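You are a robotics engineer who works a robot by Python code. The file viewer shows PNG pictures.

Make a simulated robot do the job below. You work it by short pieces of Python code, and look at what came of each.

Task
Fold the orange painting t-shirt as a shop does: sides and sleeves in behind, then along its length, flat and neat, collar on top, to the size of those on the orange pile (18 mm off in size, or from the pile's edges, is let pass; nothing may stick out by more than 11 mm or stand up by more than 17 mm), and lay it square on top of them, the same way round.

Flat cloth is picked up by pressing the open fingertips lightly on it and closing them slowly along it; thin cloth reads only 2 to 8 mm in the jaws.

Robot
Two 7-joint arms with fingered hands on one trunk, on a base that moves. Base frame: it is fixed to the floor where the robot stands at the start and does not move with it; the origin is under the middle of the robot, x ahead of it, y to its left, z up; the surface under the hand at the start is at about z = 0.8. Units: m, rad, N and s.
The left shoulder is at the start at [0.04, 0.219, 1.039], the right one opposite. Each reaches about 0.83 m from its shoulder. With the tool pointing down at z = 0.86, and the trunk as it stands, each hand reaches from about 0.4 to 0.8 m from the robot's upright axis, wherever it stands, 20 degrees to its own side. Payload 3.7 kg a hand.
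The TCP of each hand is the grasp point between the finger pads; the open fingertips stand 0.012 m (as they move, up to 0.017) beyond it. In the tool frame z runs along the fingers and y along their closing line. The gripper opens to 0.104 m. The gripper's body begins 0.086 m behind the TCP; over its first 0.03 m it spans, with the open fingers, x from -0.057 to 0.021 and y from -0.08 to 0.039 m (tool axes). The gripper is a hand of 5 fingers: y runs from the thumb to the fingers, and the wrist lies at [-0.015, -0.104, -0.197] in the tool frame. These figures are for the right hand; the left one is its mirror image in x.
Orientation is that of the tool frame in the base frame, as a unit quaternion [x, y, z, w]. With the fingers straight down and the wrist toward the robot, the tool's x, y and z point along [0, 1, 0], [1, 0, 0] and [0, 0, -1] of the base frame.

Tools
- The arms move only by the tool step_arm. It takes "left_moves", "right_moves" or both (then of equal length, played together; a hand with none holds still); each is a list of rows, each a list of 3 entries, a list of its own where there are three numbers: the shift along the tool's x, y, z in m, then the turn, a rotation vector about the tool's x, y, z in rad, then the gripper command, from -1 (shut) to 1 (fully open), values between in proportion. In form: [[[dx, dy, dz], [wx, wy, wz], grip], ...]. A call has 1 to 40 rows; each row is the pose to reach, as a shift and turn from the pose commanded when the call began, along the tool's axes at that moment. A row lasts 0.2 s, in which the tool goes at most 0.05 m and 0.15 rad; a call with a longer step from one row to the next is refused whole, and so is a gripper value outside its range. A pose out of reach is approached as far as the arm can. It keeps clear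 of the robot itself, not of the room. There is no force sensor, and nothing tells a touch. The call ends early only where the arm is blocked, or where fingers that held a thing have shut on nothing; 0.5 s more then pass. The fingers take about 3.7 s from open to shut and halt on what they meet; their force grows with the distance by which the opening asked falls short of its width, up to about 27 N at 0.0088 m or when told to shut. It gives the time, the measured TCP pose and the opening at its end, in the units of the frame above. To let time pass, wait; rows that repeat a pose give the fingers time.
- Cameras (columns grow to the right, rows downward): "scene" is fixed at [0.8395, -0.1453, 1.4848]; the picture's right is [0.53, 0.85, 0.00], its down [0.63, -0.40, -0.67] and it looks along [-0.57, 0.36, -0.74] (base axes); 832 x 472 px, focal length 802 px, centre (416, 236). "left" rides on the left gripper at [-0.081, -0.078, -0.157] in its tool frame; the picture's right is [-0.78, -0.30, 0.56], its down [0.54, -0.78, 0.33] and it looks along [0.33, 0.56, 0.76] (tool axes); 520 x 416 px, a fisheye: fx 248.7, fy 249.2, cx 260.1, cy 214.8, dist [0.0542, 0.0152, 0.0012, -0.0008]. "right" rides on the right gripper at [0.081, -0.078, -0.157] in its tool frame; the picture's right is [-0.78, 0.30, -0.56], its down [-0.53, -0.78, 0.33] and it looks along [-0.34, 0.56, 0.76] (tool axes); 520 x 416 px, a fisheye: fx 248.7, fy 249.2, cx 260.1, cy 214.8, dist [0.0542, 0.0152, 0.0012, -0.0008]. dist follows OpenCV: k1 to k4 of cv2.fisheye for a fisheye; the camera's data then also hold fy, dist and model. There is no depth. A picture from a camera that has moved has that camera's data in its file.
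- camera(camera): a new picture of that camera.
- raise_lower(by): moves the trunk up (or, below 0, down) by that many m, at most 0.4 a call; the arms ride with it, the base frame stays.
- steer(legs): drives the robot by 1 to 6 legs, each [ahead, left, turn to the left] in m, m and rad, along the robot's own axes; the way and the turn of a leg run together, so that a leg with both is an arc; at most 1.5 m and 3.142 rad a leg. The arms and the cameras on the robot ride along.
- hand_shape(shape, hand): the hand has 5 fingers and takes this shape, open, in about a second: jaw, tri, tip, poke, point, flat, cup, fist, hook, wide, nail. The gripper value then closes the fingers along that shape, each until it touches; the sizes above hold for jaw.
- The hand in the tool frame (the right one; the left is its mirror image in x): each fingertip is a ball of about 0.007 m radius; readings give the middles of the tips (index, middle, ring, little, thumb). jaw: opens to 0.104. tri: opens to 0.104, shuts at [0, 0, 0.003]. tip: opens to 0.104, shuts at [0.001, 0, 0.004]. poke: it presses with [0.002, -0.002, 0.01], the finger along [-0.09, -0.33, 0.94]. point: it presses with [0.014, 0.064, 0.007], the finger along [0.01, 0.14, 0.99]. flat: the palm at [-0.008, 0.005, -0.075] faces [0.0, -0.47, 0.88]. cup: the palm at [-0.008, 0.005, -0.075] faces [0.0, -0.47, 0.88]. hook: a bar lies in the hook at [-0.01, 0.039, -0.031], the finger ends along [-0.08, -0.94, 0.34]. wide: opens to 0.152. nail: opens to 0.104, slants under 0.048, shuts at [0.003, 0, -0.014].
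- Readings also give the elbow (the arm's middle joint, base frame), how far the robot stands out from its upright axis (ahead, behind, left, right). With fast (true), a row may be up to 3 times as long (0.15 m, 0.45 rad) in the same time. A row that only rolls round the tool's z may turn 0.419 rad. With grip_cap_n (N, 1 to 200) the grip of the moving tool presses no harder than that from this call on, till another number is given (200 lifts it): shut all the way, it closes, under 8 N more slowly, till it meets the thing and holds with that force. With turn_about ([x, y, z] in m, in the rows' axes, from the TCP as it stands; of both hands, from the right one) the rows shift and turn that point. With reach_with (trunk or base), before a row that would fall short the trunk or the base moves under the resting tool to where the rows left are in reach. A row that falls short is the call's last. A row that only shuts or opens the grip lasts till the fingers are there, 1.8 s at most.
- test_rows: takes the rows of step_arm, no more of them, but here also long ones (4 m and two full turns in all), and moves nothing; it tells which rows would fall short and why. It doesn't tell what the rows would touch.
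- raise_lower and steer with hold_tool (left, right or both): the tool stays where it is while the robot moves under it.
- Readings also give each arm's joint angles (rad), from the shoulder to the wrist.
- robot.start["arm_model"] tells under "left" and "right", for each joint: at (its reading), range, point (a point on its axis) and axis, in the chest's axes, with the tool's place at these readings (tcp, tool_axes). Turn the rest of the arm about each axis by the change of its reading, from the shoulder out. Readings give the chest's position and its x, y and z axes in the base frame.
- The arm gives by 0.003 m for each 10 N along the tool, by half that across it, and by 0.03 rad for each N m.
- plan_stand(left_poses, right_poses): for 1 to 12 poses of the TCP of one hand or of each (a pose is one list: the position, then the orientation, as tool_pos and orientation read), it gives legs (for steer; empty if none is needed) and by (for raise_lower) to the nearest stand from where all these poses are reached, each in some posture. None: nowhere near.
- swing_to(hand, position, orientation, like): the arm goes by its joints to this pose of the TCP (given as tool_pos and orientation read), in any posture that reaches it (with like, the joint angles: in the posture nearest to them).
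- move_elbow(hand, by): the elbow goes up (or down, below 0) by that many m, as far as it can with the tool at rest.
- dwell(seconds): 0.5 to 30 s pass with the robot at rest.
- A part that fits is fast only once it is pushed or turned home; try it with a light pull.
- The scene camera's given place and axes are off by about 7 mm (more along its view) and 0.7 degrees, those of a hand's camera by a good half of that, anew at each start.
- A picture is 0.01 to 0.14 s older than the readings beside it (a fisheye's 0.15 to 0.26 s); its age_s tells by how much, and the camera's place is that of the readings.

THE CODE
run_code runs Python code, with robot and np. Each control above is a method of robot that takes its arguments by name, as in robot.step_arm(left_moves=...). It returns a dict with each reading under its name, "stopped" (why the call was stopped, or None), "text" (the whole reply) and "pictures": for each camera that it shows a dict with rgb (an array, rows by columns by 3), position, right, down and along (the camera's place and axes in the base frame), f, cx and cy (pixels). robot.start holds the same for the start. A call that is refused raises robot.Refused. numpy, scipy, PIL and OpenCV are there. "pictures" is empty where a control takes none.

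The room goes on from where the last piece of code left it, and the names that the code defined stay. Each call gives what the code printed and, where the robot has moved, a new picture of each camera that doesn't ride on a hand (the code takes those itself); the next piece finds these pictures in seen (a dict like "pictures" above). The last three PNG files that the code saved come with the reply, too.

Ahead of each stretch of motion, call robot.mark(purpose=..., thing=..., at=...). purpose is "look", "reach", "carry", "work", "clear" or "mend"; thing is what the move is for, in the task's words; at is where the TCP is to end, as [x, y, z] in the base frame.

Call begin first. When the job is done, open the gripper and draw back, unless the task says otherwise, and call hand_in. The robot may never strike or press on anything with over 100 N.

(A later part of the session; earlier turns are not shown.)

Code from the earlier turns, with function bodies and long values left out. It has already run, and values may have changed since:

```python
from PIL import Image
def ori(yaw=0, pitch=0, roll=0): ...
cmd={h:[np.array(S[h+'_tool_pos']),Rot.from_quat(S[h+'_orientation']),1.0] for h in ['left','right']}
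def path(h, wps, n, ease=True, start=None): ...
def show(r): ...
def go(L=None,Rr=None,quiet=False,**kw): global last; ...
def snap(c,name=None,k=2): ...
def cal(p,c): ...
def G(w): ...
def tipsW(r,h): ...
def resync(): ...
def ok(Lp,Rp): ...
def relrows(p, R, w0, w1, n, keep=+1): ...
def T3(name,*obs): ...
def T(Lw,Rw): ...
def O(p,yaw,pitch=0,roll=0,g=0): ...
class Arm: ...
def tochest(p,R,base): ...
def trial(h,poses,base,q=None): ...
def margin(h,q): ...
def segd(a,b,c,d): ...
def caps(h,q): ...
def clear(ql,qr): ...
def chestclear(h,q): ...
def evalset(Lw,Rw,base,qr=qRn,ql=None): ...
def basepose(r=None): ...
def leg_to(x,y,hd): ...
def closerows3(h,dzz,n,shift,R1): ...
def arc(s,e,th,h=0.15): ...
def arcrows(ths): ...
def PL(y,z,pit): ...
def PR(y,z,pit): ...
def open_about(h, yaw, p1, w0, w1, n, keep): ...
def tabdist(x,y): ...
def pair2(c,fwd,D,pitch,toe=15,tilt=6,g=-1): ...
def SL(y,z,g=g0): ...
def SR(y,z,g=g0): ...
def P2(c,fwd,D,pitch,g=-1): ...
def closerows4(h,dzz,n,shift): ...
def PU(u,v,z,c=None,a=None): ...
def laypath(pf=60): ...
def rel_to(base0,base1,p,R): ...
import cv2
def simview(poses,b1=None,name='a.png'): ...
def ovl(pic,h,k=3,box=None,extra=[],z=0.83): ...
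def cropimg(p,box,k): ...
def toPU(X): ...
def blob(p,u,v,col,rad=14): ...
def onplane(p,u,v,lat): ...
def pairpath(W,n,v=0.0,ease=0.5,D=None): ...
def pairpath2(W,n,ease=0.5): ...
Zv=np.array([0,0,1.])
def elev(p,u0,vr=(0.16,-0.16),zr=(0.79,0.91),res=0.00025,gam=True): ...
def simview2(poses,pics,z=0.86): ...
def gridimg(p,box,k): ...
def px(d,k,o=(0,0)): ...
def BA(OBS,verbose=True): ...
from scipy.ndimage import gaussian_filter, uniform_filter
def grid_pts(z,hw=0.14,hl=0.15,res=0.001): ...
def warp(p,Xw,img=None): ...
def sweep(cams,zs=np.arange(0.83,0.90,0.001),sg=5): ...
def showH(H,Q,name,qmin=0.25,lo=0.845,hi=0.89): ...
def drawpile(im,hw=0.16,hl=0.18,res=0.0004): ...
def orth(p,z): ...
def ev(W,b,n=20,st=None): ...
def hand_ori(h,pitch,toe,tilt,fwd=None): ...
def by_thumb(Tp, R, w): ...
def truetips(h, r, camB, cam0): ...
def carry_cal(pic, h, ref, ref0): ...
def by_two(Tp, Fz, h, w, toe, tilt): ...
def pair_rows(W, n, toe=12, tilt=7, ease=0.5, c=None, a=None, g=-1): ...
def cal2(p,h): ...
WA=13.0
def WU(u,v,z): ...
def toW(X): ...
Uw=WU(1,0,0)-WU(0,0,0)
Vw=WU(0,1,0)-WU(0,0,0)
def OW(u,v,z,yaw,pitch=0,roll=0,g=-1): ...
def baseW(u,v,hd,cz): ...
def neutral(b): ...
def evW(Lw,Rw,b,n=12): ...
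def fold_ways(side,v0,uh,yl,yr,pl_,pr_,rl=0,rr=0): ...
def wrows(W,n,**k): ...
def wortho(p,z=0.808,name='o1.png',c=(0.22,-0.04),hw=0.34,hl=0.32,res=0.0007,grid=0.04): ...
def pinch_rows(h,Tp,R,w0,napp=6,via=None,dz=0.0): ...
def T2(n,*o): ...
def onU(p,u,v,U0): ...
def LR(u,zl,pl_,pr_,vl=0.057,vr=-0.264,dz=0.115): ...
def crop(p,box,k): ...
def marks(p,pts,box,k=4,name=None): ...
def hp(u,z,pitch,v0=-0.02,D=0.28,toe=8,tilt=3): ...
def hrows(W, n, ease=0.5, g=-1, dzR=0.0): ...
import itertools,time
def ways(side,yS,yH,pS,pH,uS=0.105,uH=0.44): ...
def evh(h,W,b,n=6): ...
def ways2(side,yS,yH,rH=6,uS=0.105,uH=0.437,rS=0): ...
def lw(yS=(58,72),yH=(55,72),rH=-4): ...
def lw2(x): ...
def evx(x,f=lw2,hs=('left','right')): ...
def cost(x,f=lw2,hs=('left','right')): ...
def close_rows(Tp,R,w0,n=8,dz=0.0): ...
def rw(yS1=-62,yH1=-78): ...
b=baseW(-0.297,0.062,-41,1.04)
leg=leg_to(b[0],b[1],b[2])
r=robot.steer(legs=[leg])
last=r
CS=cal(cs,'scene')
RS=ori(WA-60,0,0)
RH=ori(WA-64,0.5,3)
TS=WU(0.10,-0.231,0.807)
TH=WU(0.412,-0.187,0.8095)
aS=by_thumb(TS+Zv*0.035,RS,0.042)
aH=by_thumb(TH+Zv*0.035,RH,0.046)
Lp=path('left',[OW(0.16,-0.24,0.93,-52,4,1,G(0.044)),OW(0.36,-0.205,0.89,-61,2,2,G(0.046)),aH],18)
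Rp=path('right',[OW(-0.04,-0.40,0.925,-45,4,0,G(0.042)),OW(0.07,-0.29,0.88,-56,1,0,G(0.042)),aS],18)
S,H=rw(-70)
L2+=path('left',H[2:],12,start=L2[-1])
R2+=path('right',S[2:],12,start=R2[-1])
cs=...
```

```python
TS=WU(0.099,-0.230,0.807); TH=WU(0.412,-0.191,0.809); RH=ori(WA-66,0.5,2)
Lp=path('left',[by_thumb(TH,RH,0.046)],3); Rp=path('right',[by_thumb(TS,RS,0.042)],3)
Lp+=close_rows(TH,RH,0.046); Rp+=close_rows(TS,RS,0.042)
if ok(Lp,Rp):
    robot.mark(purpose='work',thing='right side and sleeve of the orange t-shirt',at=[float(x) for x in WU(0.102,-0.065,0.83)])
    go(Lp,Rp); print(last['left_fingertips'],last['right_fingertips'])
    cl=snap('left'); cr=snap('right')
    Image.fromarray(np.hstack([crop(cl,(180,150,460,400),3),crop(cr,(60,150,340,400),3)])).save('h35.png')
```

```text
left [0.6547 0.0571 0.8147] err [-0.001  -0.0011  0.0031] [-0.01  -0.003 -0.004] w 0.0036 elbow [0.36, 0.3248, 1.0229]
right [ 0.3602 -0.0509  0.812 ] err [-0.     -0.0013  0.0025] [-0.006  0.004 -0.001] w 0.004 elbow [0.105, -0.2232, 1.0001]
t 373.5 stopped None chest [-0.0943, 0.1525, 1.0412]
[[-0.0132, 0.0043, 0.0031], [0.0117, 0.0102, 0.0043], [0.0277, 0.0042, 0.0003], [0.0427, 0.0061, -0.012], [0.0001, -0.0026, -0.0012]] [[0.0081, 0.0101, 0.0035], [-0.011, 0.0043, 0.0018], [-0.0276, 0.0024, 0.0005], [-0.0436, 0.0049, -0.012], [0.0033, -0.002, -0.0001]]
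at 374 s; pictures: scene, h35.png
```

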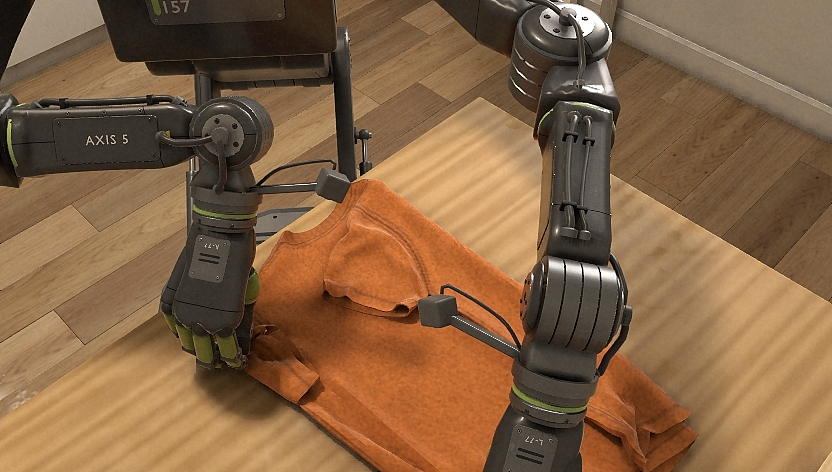

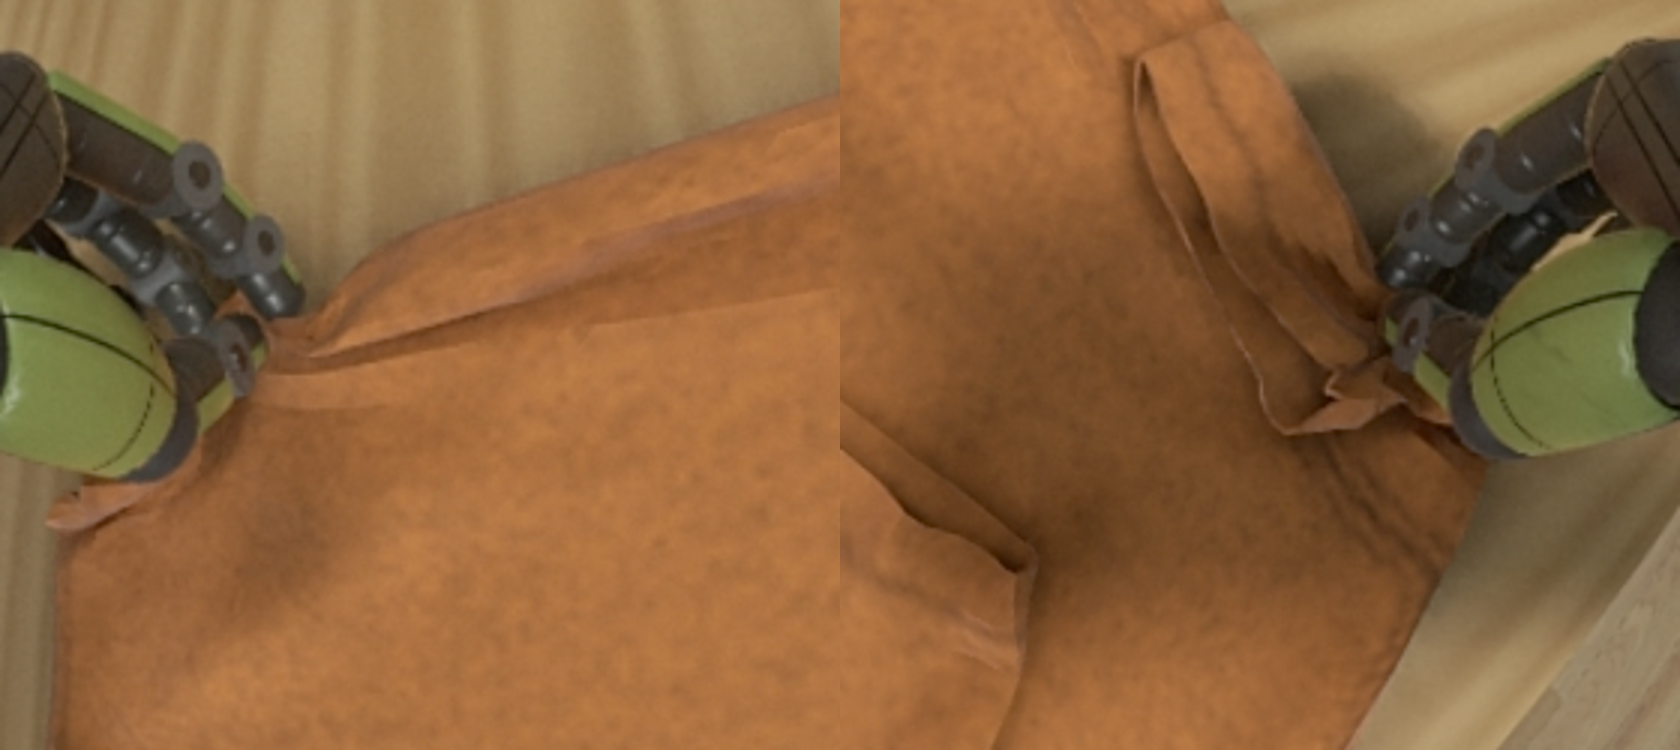

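```python
print(toW(cmd['left'][0]),toW(cmd['right'][0]))
Rp=path('right',[OW(0.102,-0.215,0.858,-61,0,2),OW(0.101,-0.155,0.888,-64,-1,5),OW(0.10,-0.095,0.858,-68,-2,8)],12)
Lp=path('left',[OW(0.417,-0.185,0.84,-68,0,3),OW(0.418,-0.153,0.855,-72,0,5),OW(0.419,-0.122,0.838,-76,0,7)],12)
if ok(Lp,Rp):
    go(Lp,Rp)
    cl=snap('left'); cr=snap('right'); cs=snap('scene')
    CS=cal(cs,'scene'); CL=cal(cl,'left'); CR=cal(cr,'right')
    kw=dict(c=(0.23,-0.07),hw=0.15,hl=0.28,res=0.0005,grid=0.02)
    Image.fromarray(np.hstack([wortho(p,0.81,None,**kw) for p in (CL,CR,CS)])).save('o36.png')
    Image.fromarray(np.hstack([crop(cl,(0,0,520,416),2),crop(cr,(0,0,520,416),2)])).resize((1872,749)).save('h36.png')
```

```text
[ 0.41536619 -0.19878145  0.81157251] [ 0.10325    -0.23736122  0.8095    ]
left [0.6408 0.1342 0.8369] err [-0.0011  0.0004 -0.0011] [-0.005  0.    -0.002] w 0.0 elbow [0.3509, 0.404, 1.031]
right [0.3253 0.0884 0.858 ] err [0.0003 0.0001 0.    ] [-0.002 -0.003  0.   ] w 0.0 elbow [0.1429, -0.136, 1.0712]
t 377.6 stopped None chest [-0.0927, 0.154, 1.0401]
at 378 s; pictures: scene, o36.png, h36.png
```

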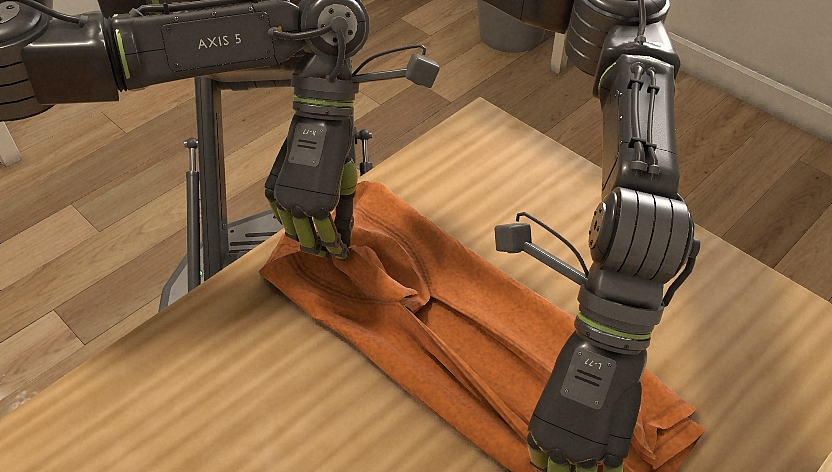

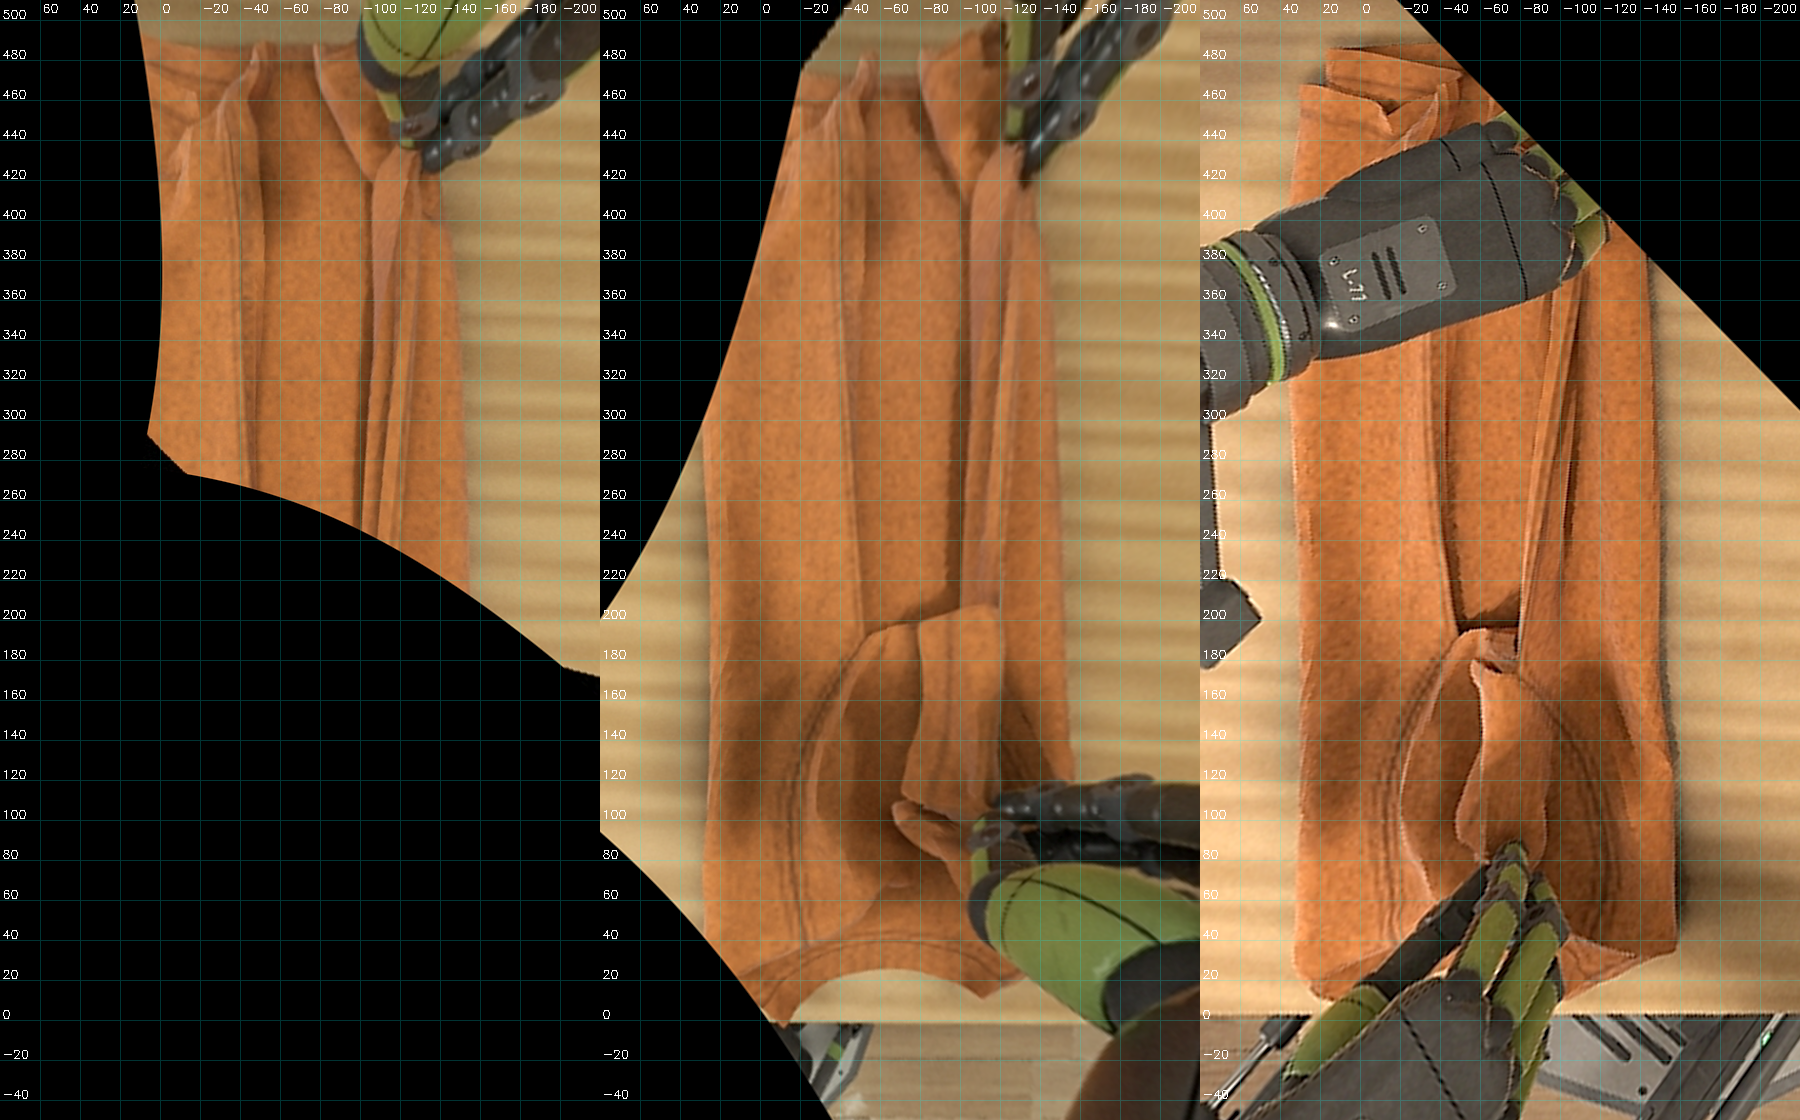

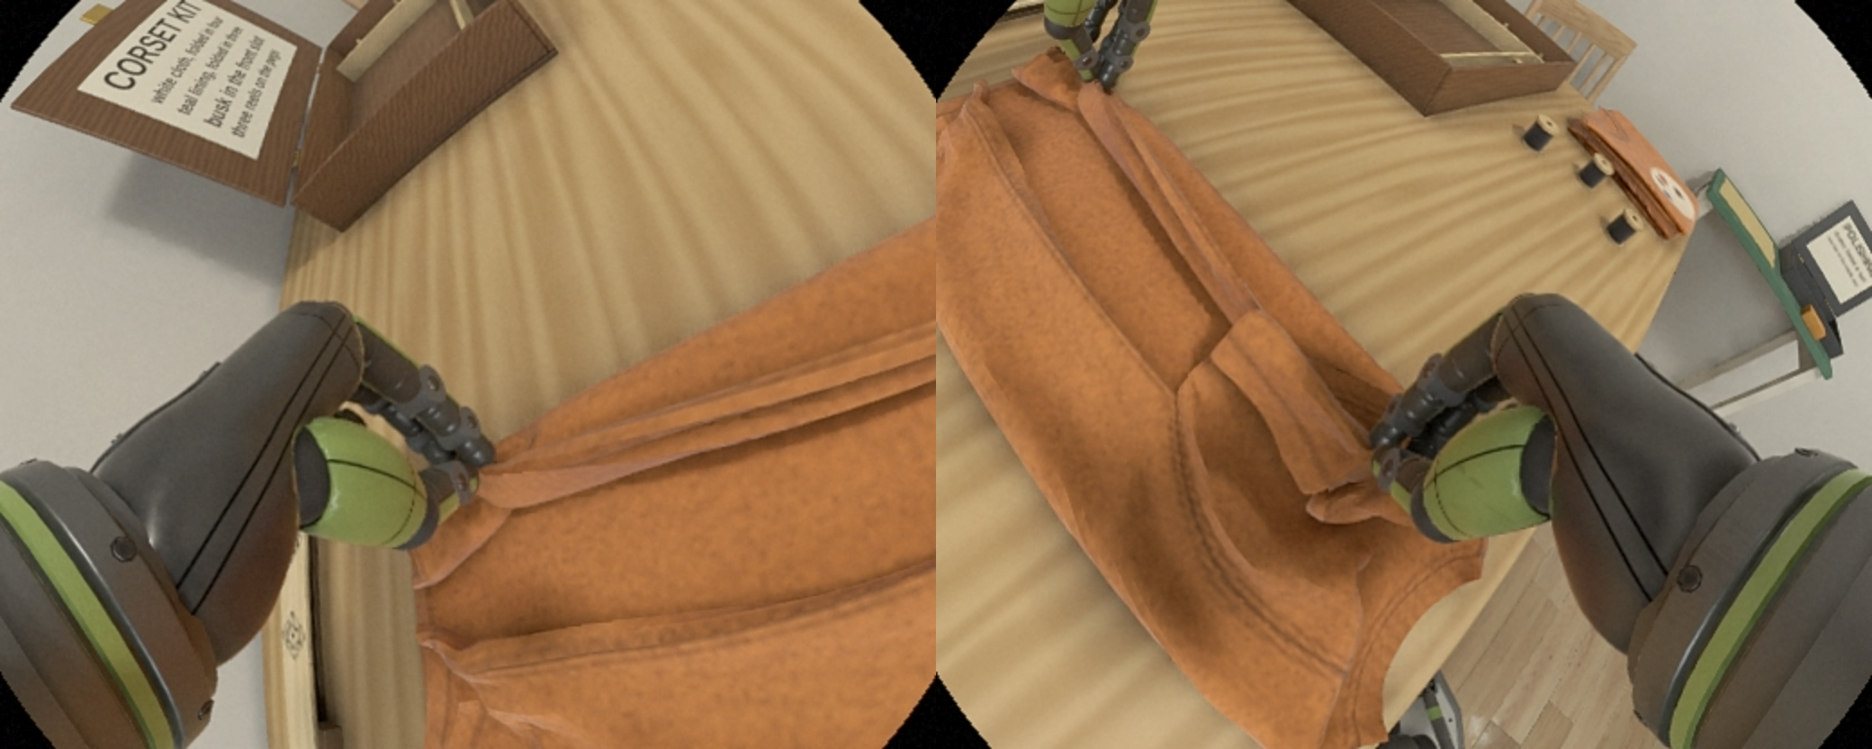

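```python
Rp=path('right',[OW(0.10,-0.081,0.848,-69,-2,9),OW(0.10,-0.073,0.833,-70,-3,9)],4)
Lp=path('left',[OW(0.421,-0.120,0.822,-77,0,6)],4)
if ok(Lp,Rp):
    go(Lp,Rp)
    cl=snap('left'); cr=snap('right'); cs=snap('scene')
    CS=cal(cs,'scene'); CL=cal(cl,'left'); CR=cal(cr,'right')
    Image.fromarray(np.hstack([wortho(p,0.81,None,**kw) for p in (CL,CR,CS)])).save('o37.png')
```

```text
left [0.6429 0.1367 0.822 ] err [-0.0005  0.0005  0.    ] [-0.005 -0.003 -0.001] w 0.0 elbow [0.3518, 0.4, 1.022]
right [0.3199 0.1095 0.8333] err [-0.0002 -0.0003  0.0003] [ 0.001  0.003 -0.002] w 0.0 elbow [0.148, -0.121, 1.0531]
t 379.1 stopped None chest [-0.0931, 0.154, 1.0402]
at 380 s; pictures: scene, o37.png
```

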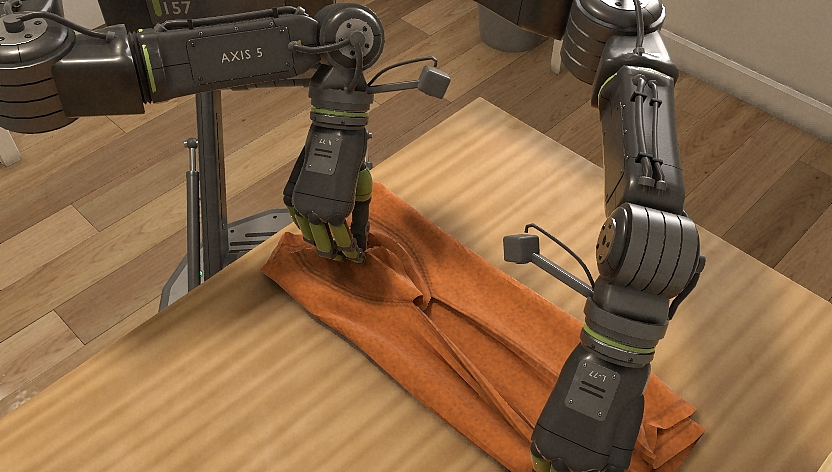

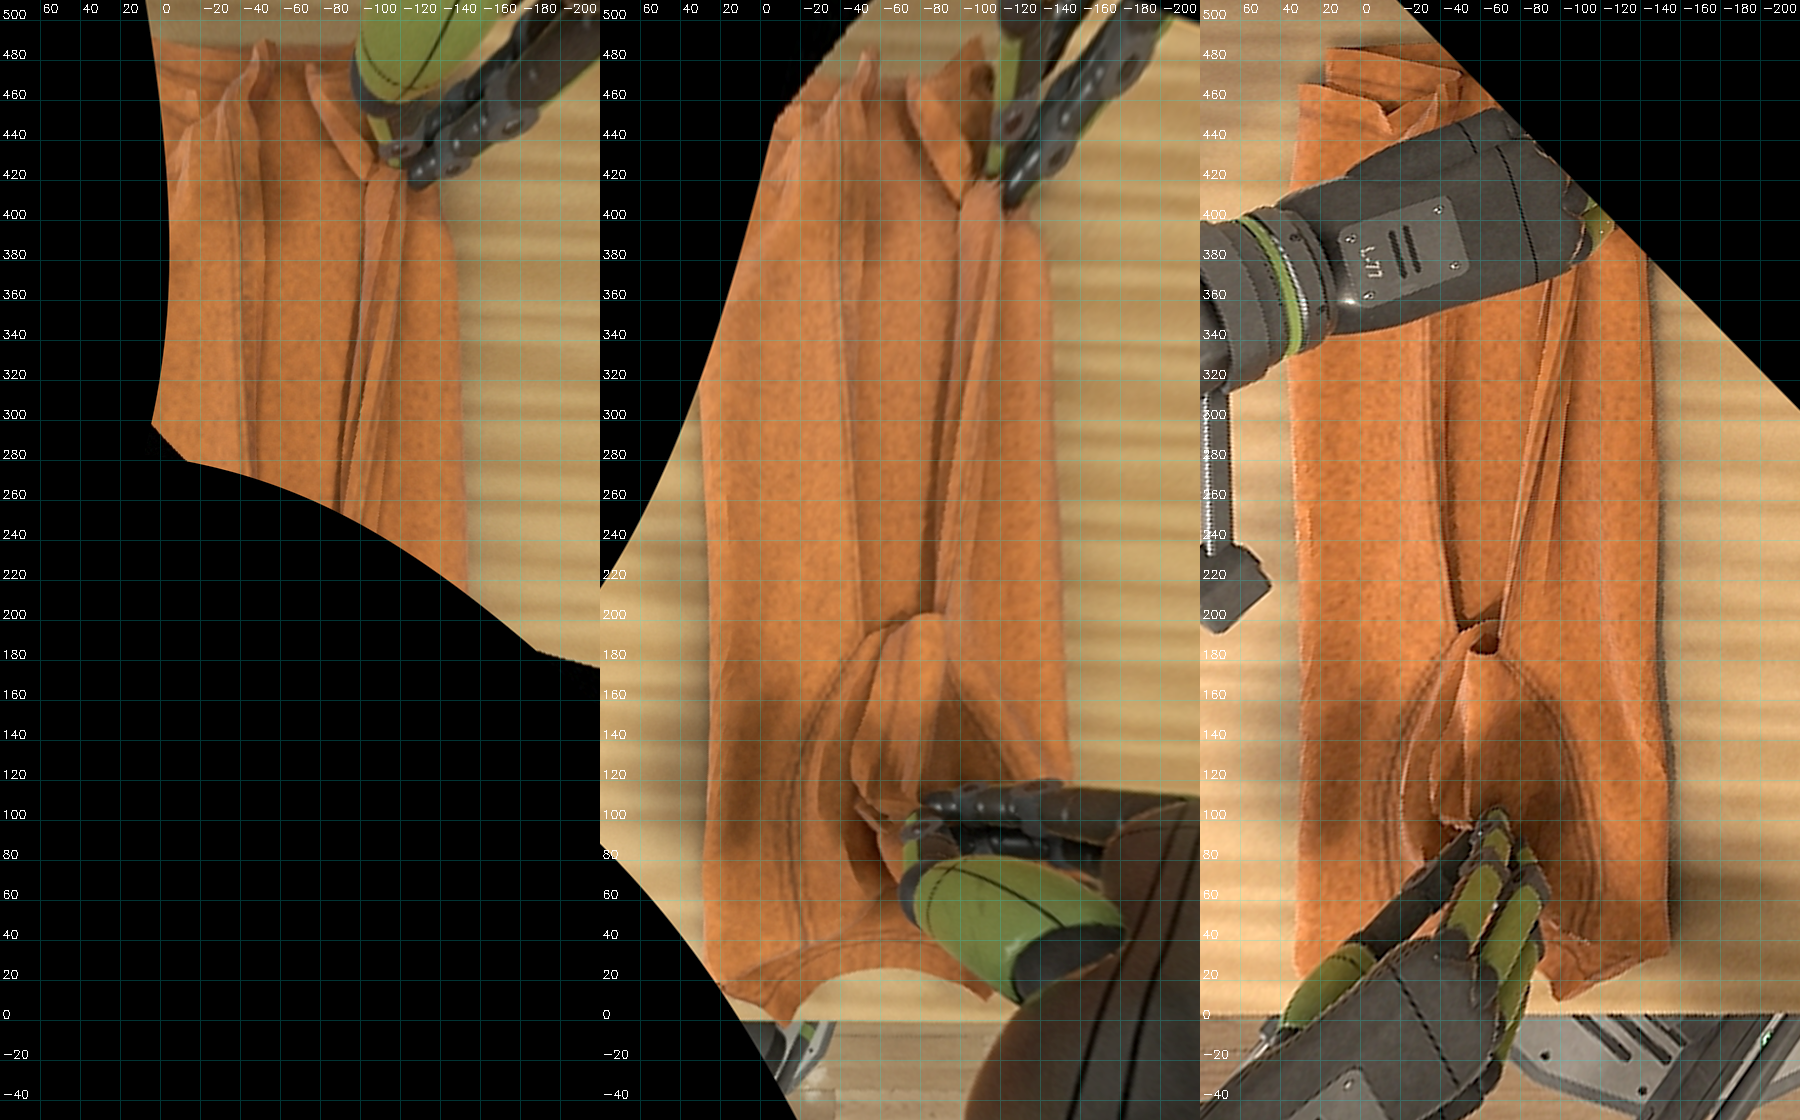

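```python
Lp=relrows(cmd['left'][0],cmd['left'][1],0.0,0.032,4,keep=+1); Rp=relrows(cmd['right'][0],cmd['right'][1],0.0,0.036,4,keep=+1)
pL=toW(Lp[-1][0]); pR=toW(Rp[-1][0])
Lp+=path('left',[OW(pL[0]-0.002,pL[1]+0.014,0.83,-77,0,6,G(0.036)),OW(pL[0]-0.008,pL[1]+0.012,0.87,-70,2,4,G(0.042)),OW(0.33,-0.17,0.94,-50,6,0,G(0.046))],9,start=Lp[-1])
Rp+=path('right',[OW(pR[0],pR[1]+0.014,0.839,-70,-2,9,G(0.04)),OW(pR[0],pR[1]+0.005,0.88,-62,0,6,G(0.042)),OW(0.08,-0.22,0.94,-42,6,0,G(0.046))],9,start=Rp[-1])
if ok(Lp,Rp):
    robot.mark(purpose='clear',thing='right side and sleeve of the orange t-shirt',at=[float(x) for x in Rp[-1][0]])
    go(Lp,Rp)
    cl=snap('left'); cr=snap('right'); cs=snap('scene')
    CS=cal(cs,'scene'); CL=cal(cl,'left'); CR=cal(cr,'right')
    Image.fromarray(np.hstack([wortho(p,0.812,None,**kw) for p in (CL,CR,CS)])).save('o38.png')
    Image.fromarray(np.hstack([crop(cl,(0,0,520,416),2),crop(cr,(0,0,520,416),2)])).resize((1872,749)).save('h38.png')
```

```text
left [0.566  0.069  0.9392] err [-0.      0.002  -0.0008] [-0.004 -0.003  0.001] w 0.0449 elbow [0.345, 0.417, 1.0811]
right [ 0.3334 -0.0378  0.9397] err [-0.0003  0.0002 -0.0003] [ 0.002 -0.003  0.   ] w 0.0449 elbow [0.0741, -0.248, 1.1349]
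t 387.0 stopped None chest [-0.0929, 0.1534, 1.0409]
at 387 s; pictures: scene, o38.png, h38.png
```

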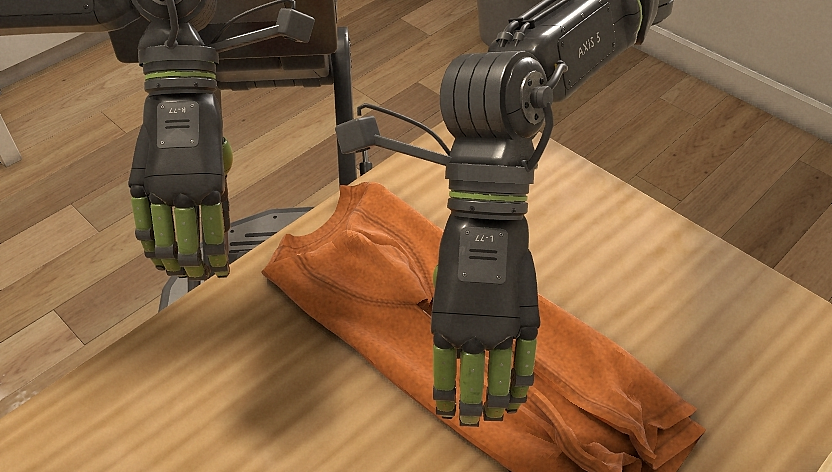

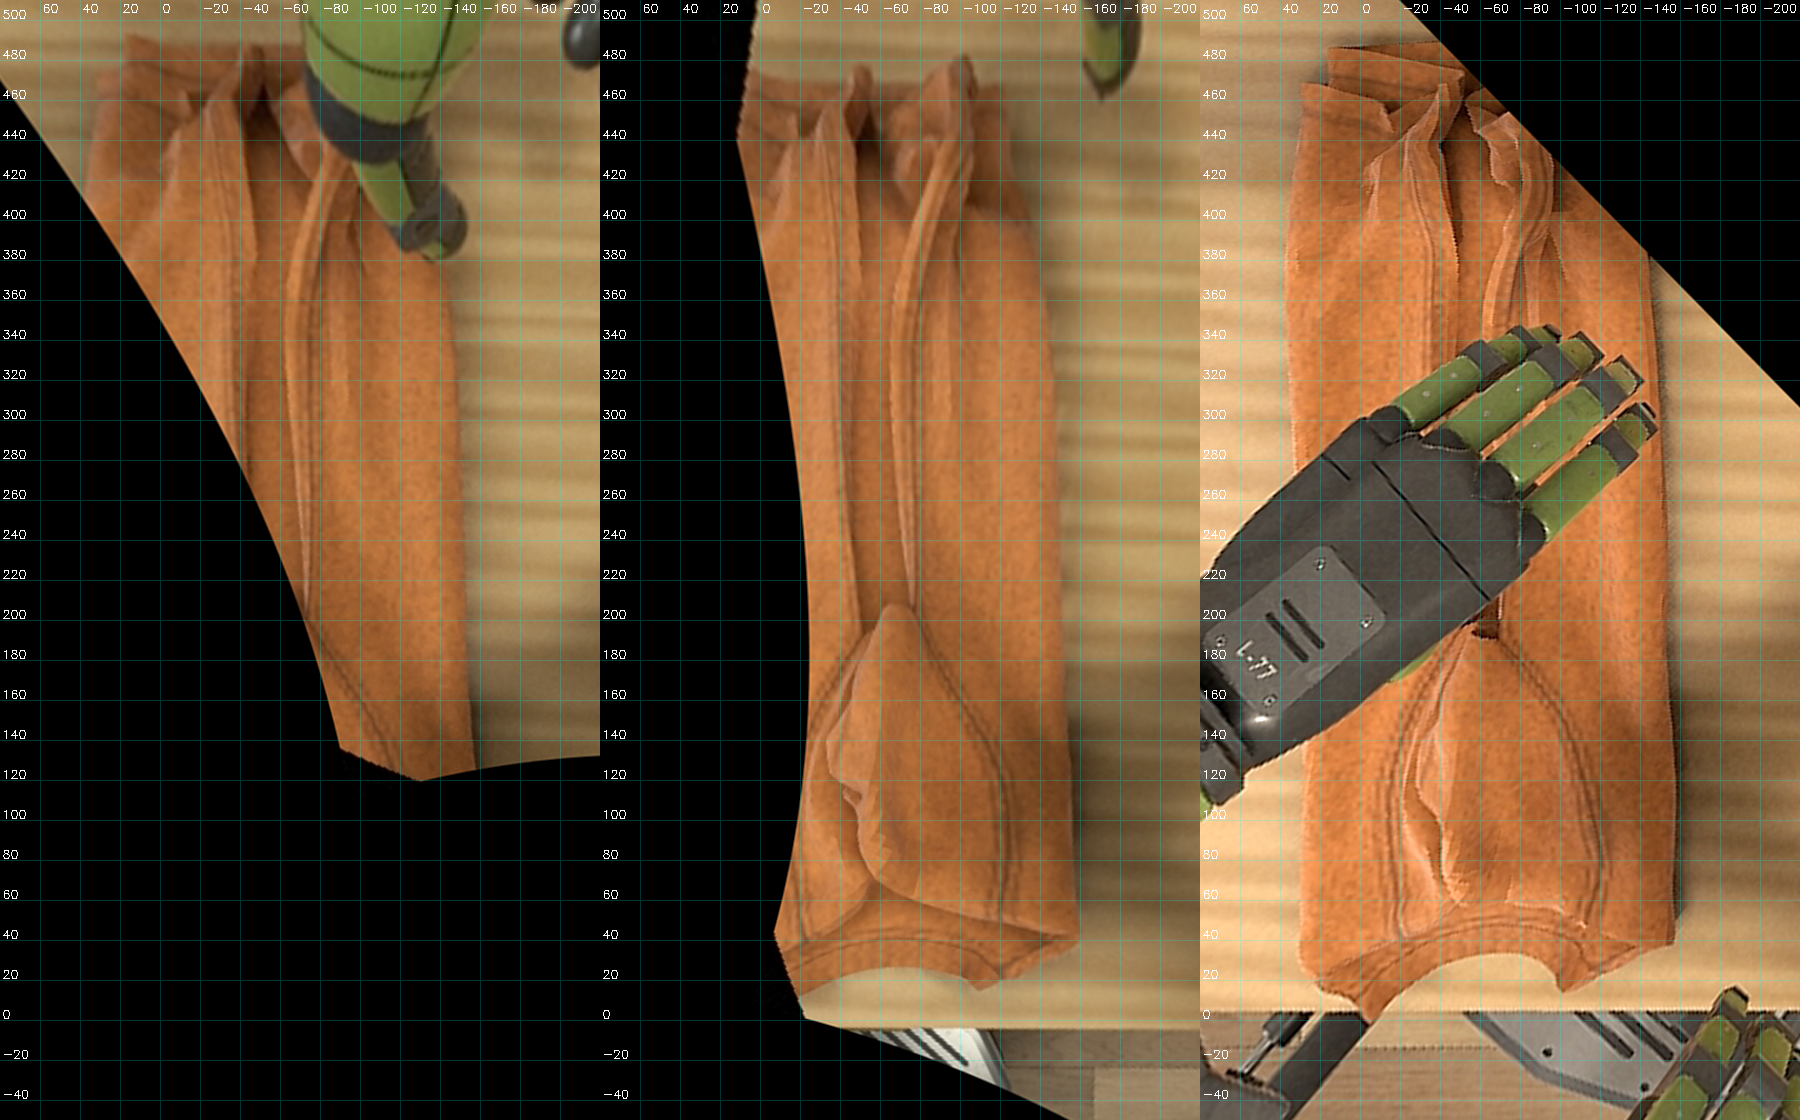

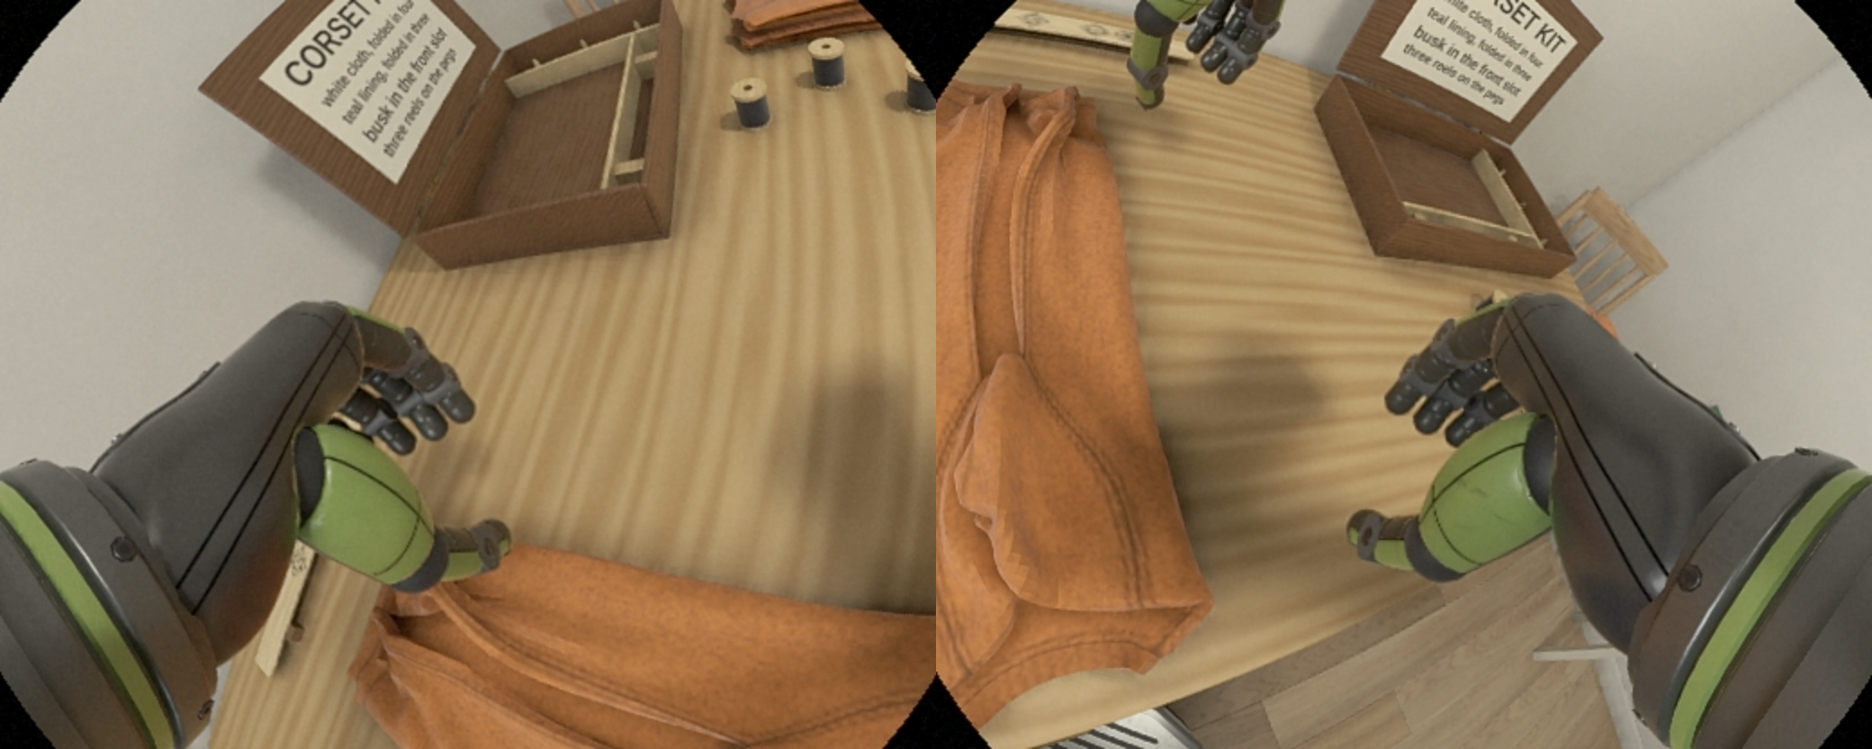

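```python
Image.fromarray(np.hstack([crop(cs,(255,175,445,335),5),crop(cr,(0,180,170,380),4)])).save('s39.png')
Image.fromarray(np.hstack([crop(cs,(520,352,720,472),5),crop(cr,(0,35,120,135),6)])).save('s40.png')
```

```text
at 387 s; pictures: s39.png, s40.png
```

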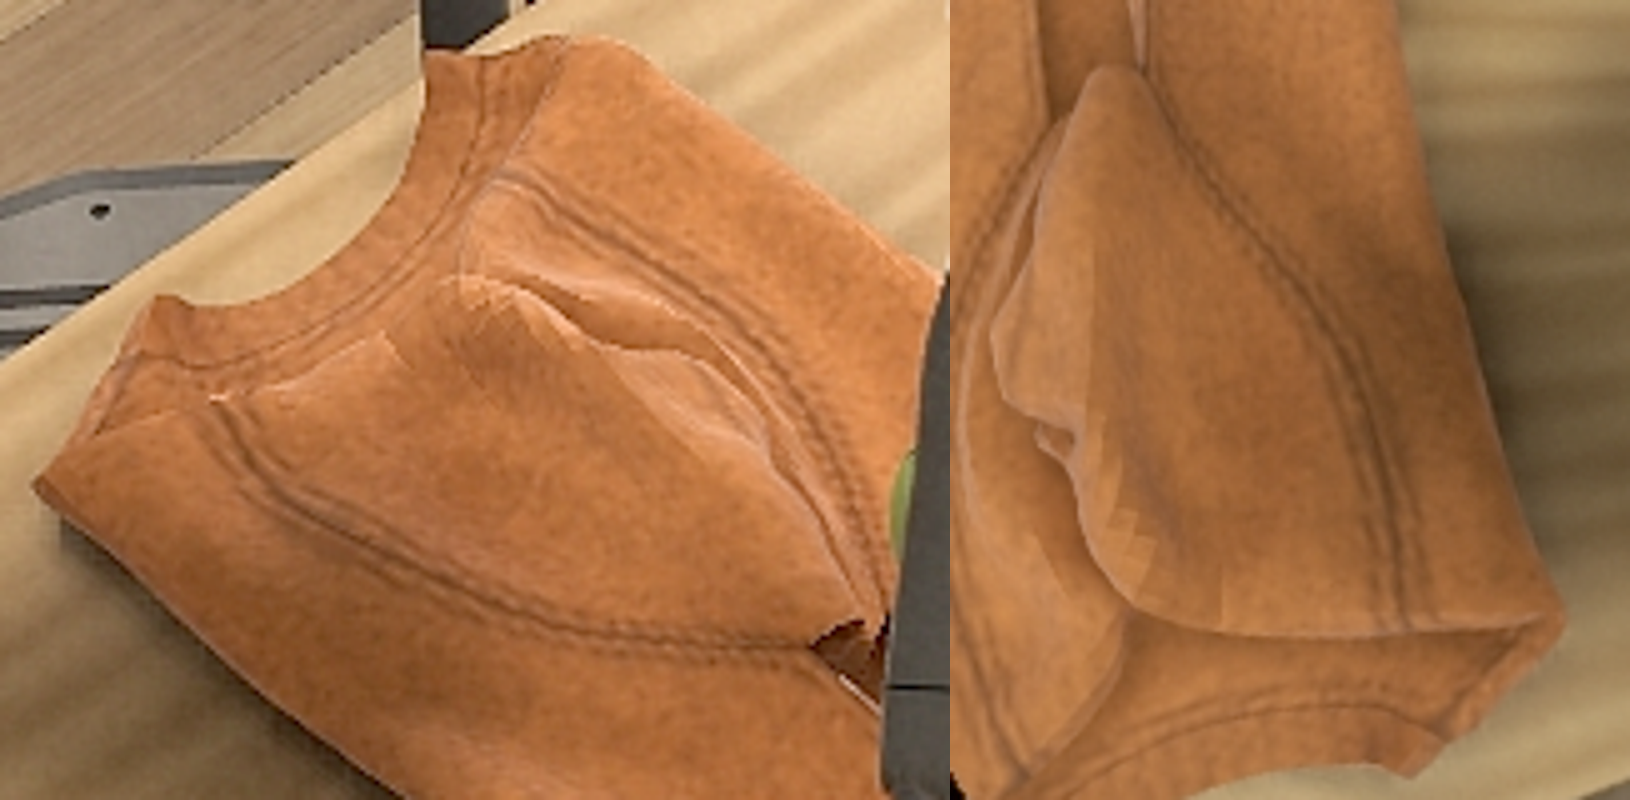

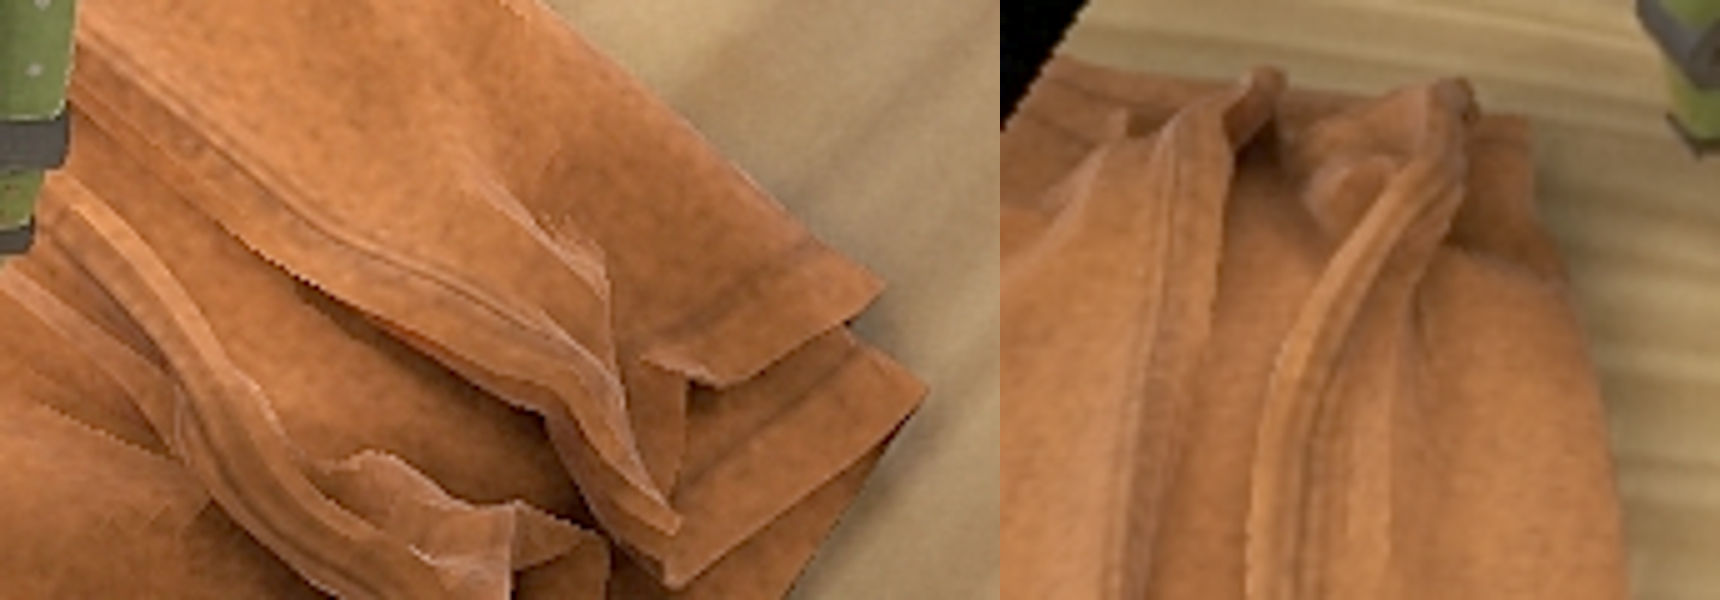

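```python
T2('armpit end',(CS,428,299.4),(CR,40,197)); T2('seam top',(CS,298.6,254.6),(CR,116.3,337)); T2('bulge',(CS,348,230.6),(CR,45,327.5)); T2('notch',(CS,378,245),(CR,31.3,286.3)); T2('shoulder',(CS,262,272),(CR,153.3,335))
T2('collar R tip',(CS,286.6,234),(CR,115,374)); T2('L hem corner',(CS,656,456.5),(CR,45,47)); T2('armpit seam',(CS,417,304),(CR,48.7,198))
def sweepW(cams,c=(0.24,-0.06),hw=0.12,hl=0.26,zs=np.arange(0.798,0.86,0.001),sg=5,res=0.001):
    us=np.arange(c[0]+hl,c[0]-hl,-res); vs=np.arange(c[1]+hw,c[1]-hw,-res); V,U=np.meshgrid(vs,us)
    gs=[np.log(k['rgb'].astype(np.float32)[...,:2].mean(2)+8) for k in cams]; S=[]
    for z in zs:
        Xw=WU(0,0,z)+U[...,None]*Uw+V[...,None]*Vw; A=[]
        for k,g in zip(cams,gs):
            a=warp(k,Xw,g); a=gaussian_filter(a,0.6)-gaussian_filter(a,2.5); a=np.tanh(a/0.03); A.append(a/np.sqrt(gaussian_filter(a*a,sg)+1e-4))
        s=0;n=0
        for i in range(len(A)):
            for j in range(i): s=s+gaussian_filter(A[i]*A[j],sg); n+=1
        S.append(s/n)
    S=gaussian_filter(np.array(S),(1,0,0)); return zs[S.argmax(0)],S.max(0),U,V
def showW(H,Q,U,V,name=None,qmin=0.25,lo=0.80,hi=0.845,k=3):
    c=cv2.applyColorMap((np.clip((H-lo)/(hi-lo),0,1)*255).astype(np.uint8),cv2.COLORMAP_JET)[...,::-1].copy(); c[Q<qmin]=60
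    c=cv2.resize(c,None,fx=k,fy=k,interpolation=cv2.INTER_NEAREST)
    for i in range(10,H.shape[0],20):
        for j in range(20,H.shape[1],20):
            if Q[i,j]>qmin: cv2.putText(c,'%d'%round(H[i,j]*1000-800),(j*k-8,i*k+4),0,0.45,(0,0,0),1)
        cv2.putText(c,'%d'%round(U[i,0]*1000),(2,i*k+4),0,0.4,(255,255,255),1)
    for j in range(20,H.shape[1],20): cv2.putText(c,'%d'%round(V[0,j]*1000),(j*k-10,12),0,0.4,(255,255,255),1)
    if name: Image.fromarray(c).save(name)
    return c
H,Q,U,V=sweepW([CS,CR],c=(0.14,-0.06),hl=0.16); showW(H,Q,U,V,'H41.png',qmin=0.2);
```

```text
armpit end [ 0.202 -0.066  0.825] [0.003 0.003]
seam top [ 0.052 -0.118  0.82 ] [0.004 0.004]
bulge [ 0.074 -0.059  0.83 ] [0.001 0.001]
notch [ 0.112 -0.052  0.829] [0.003 0.003]
shoulder [ 0.041 -0.158  0.815] [0.001 0.001]
collar R tip [ 0.018 -0.107  0.819] [0.003 0.003]
L hem corner [ 0.469 -0.049  0.818] [0.004 0.004]
armpit seam [ 0.198 -0.077  0.826] [0.001 0.001]
at 387 s; pictures: H41.png
```

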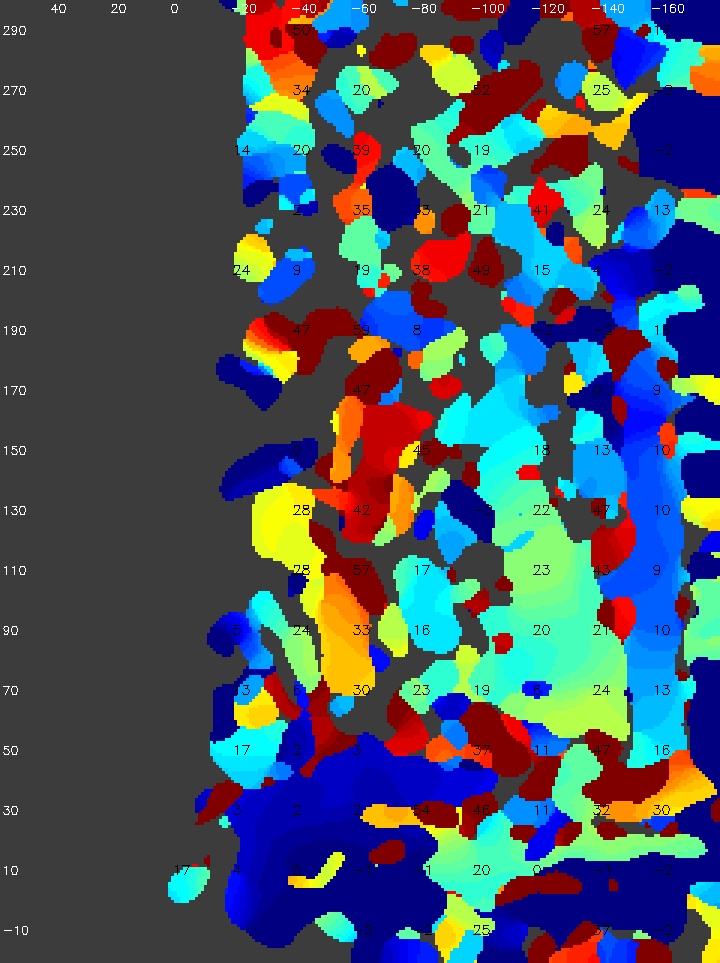

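```python
g_=G(0.016)
Rp=path('right',[OW(0.10,-0.10,0.90,-62,-1,3,g_),OW(0.118,-0.052,0.862,-72,-2,3,g_),OW(0.118,-0.052,0.819,-72,-2,3,g_)],11)
Rp+=[Rp[-1]]
Rq=path('right',[OW(0.118,-0.052,0.865,-72,-2,3,g_),OW(0.08,-0.22,0.94,-42,6,0,G(0.046))],9,start=Rp[-1])
if ok(None,Rp+Rq):
    robot.mark(purpose='work',thing='sleeves of the orange t-shirt',at=[float(x) for x in Rp[-1][0]])
    go(None,Rp); print([toW(x).round(3) for x in tipsW(last,'right')])
    Rq=path('right',[OW(0.118,-0.052,0.865,-72,-2,3,g_),OW(0.08,-0.22,0.94,-42,6,0,G(0.046))],9)
    robot.mark(purpose='clear',thing='sleeves of the orange t-shirt',at=[float(x) for x in Rq[-1][0]])
    go(None,Rq)
    cr=snap('right'); cs=snap('scene'); CS=cal(cs,'scene'); CR=cal(cr,'right')
    Image.fromarray(np.hstack([crop(cs,(255,175,445,335),5),crop(cr,(0,180,170,380),4)])).save('s42.png')
```

```text
left [0.5652 0.0682 0.9388] err [-0.0008  0.0012 -0.0012] [-0.004 -0.003  0.001] w 0.0449 elbow [0.346, 0.4159, 1.0809]
right [0.3329 0.1341 0.8197] err [-0.     -0.0002  0.0007] [ 0.     0.001 -0.001] w 0.0172 elbow [0.1529, -0.069, 1.0521]
t 389.9 stopped None chest [-0.0933, 0.154, 1.0409]
[array([ 0.13 , -0.064,  0.815]), array([ 0.112, -0.07 ,  0.815]), array([ 0.095, -0.075,  0.818]), array([ 0.082, -0.083,  0.829]), array([ 0.114, -0.037,  0.818])]
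left [0.5652 0.068  0.939 ] err [-0.0008  0.001  -0.001 ] [-0.004 -0.003  0.001] w 0.0449 elbow [0.345, 0.417, 1.081]
right [ 0.3335 -0.0385  0.9402] err [-0.0002 -0.0005  0.0002] [ 0.001  0.002 -0.001] w 0.0436 elbow [0.07, -0.2461, 1.1481]
t 392.2 stopped None chest [-0.0936, 0.1524, 1.0411]
at 392 s; pictures: scene, s42.png
```

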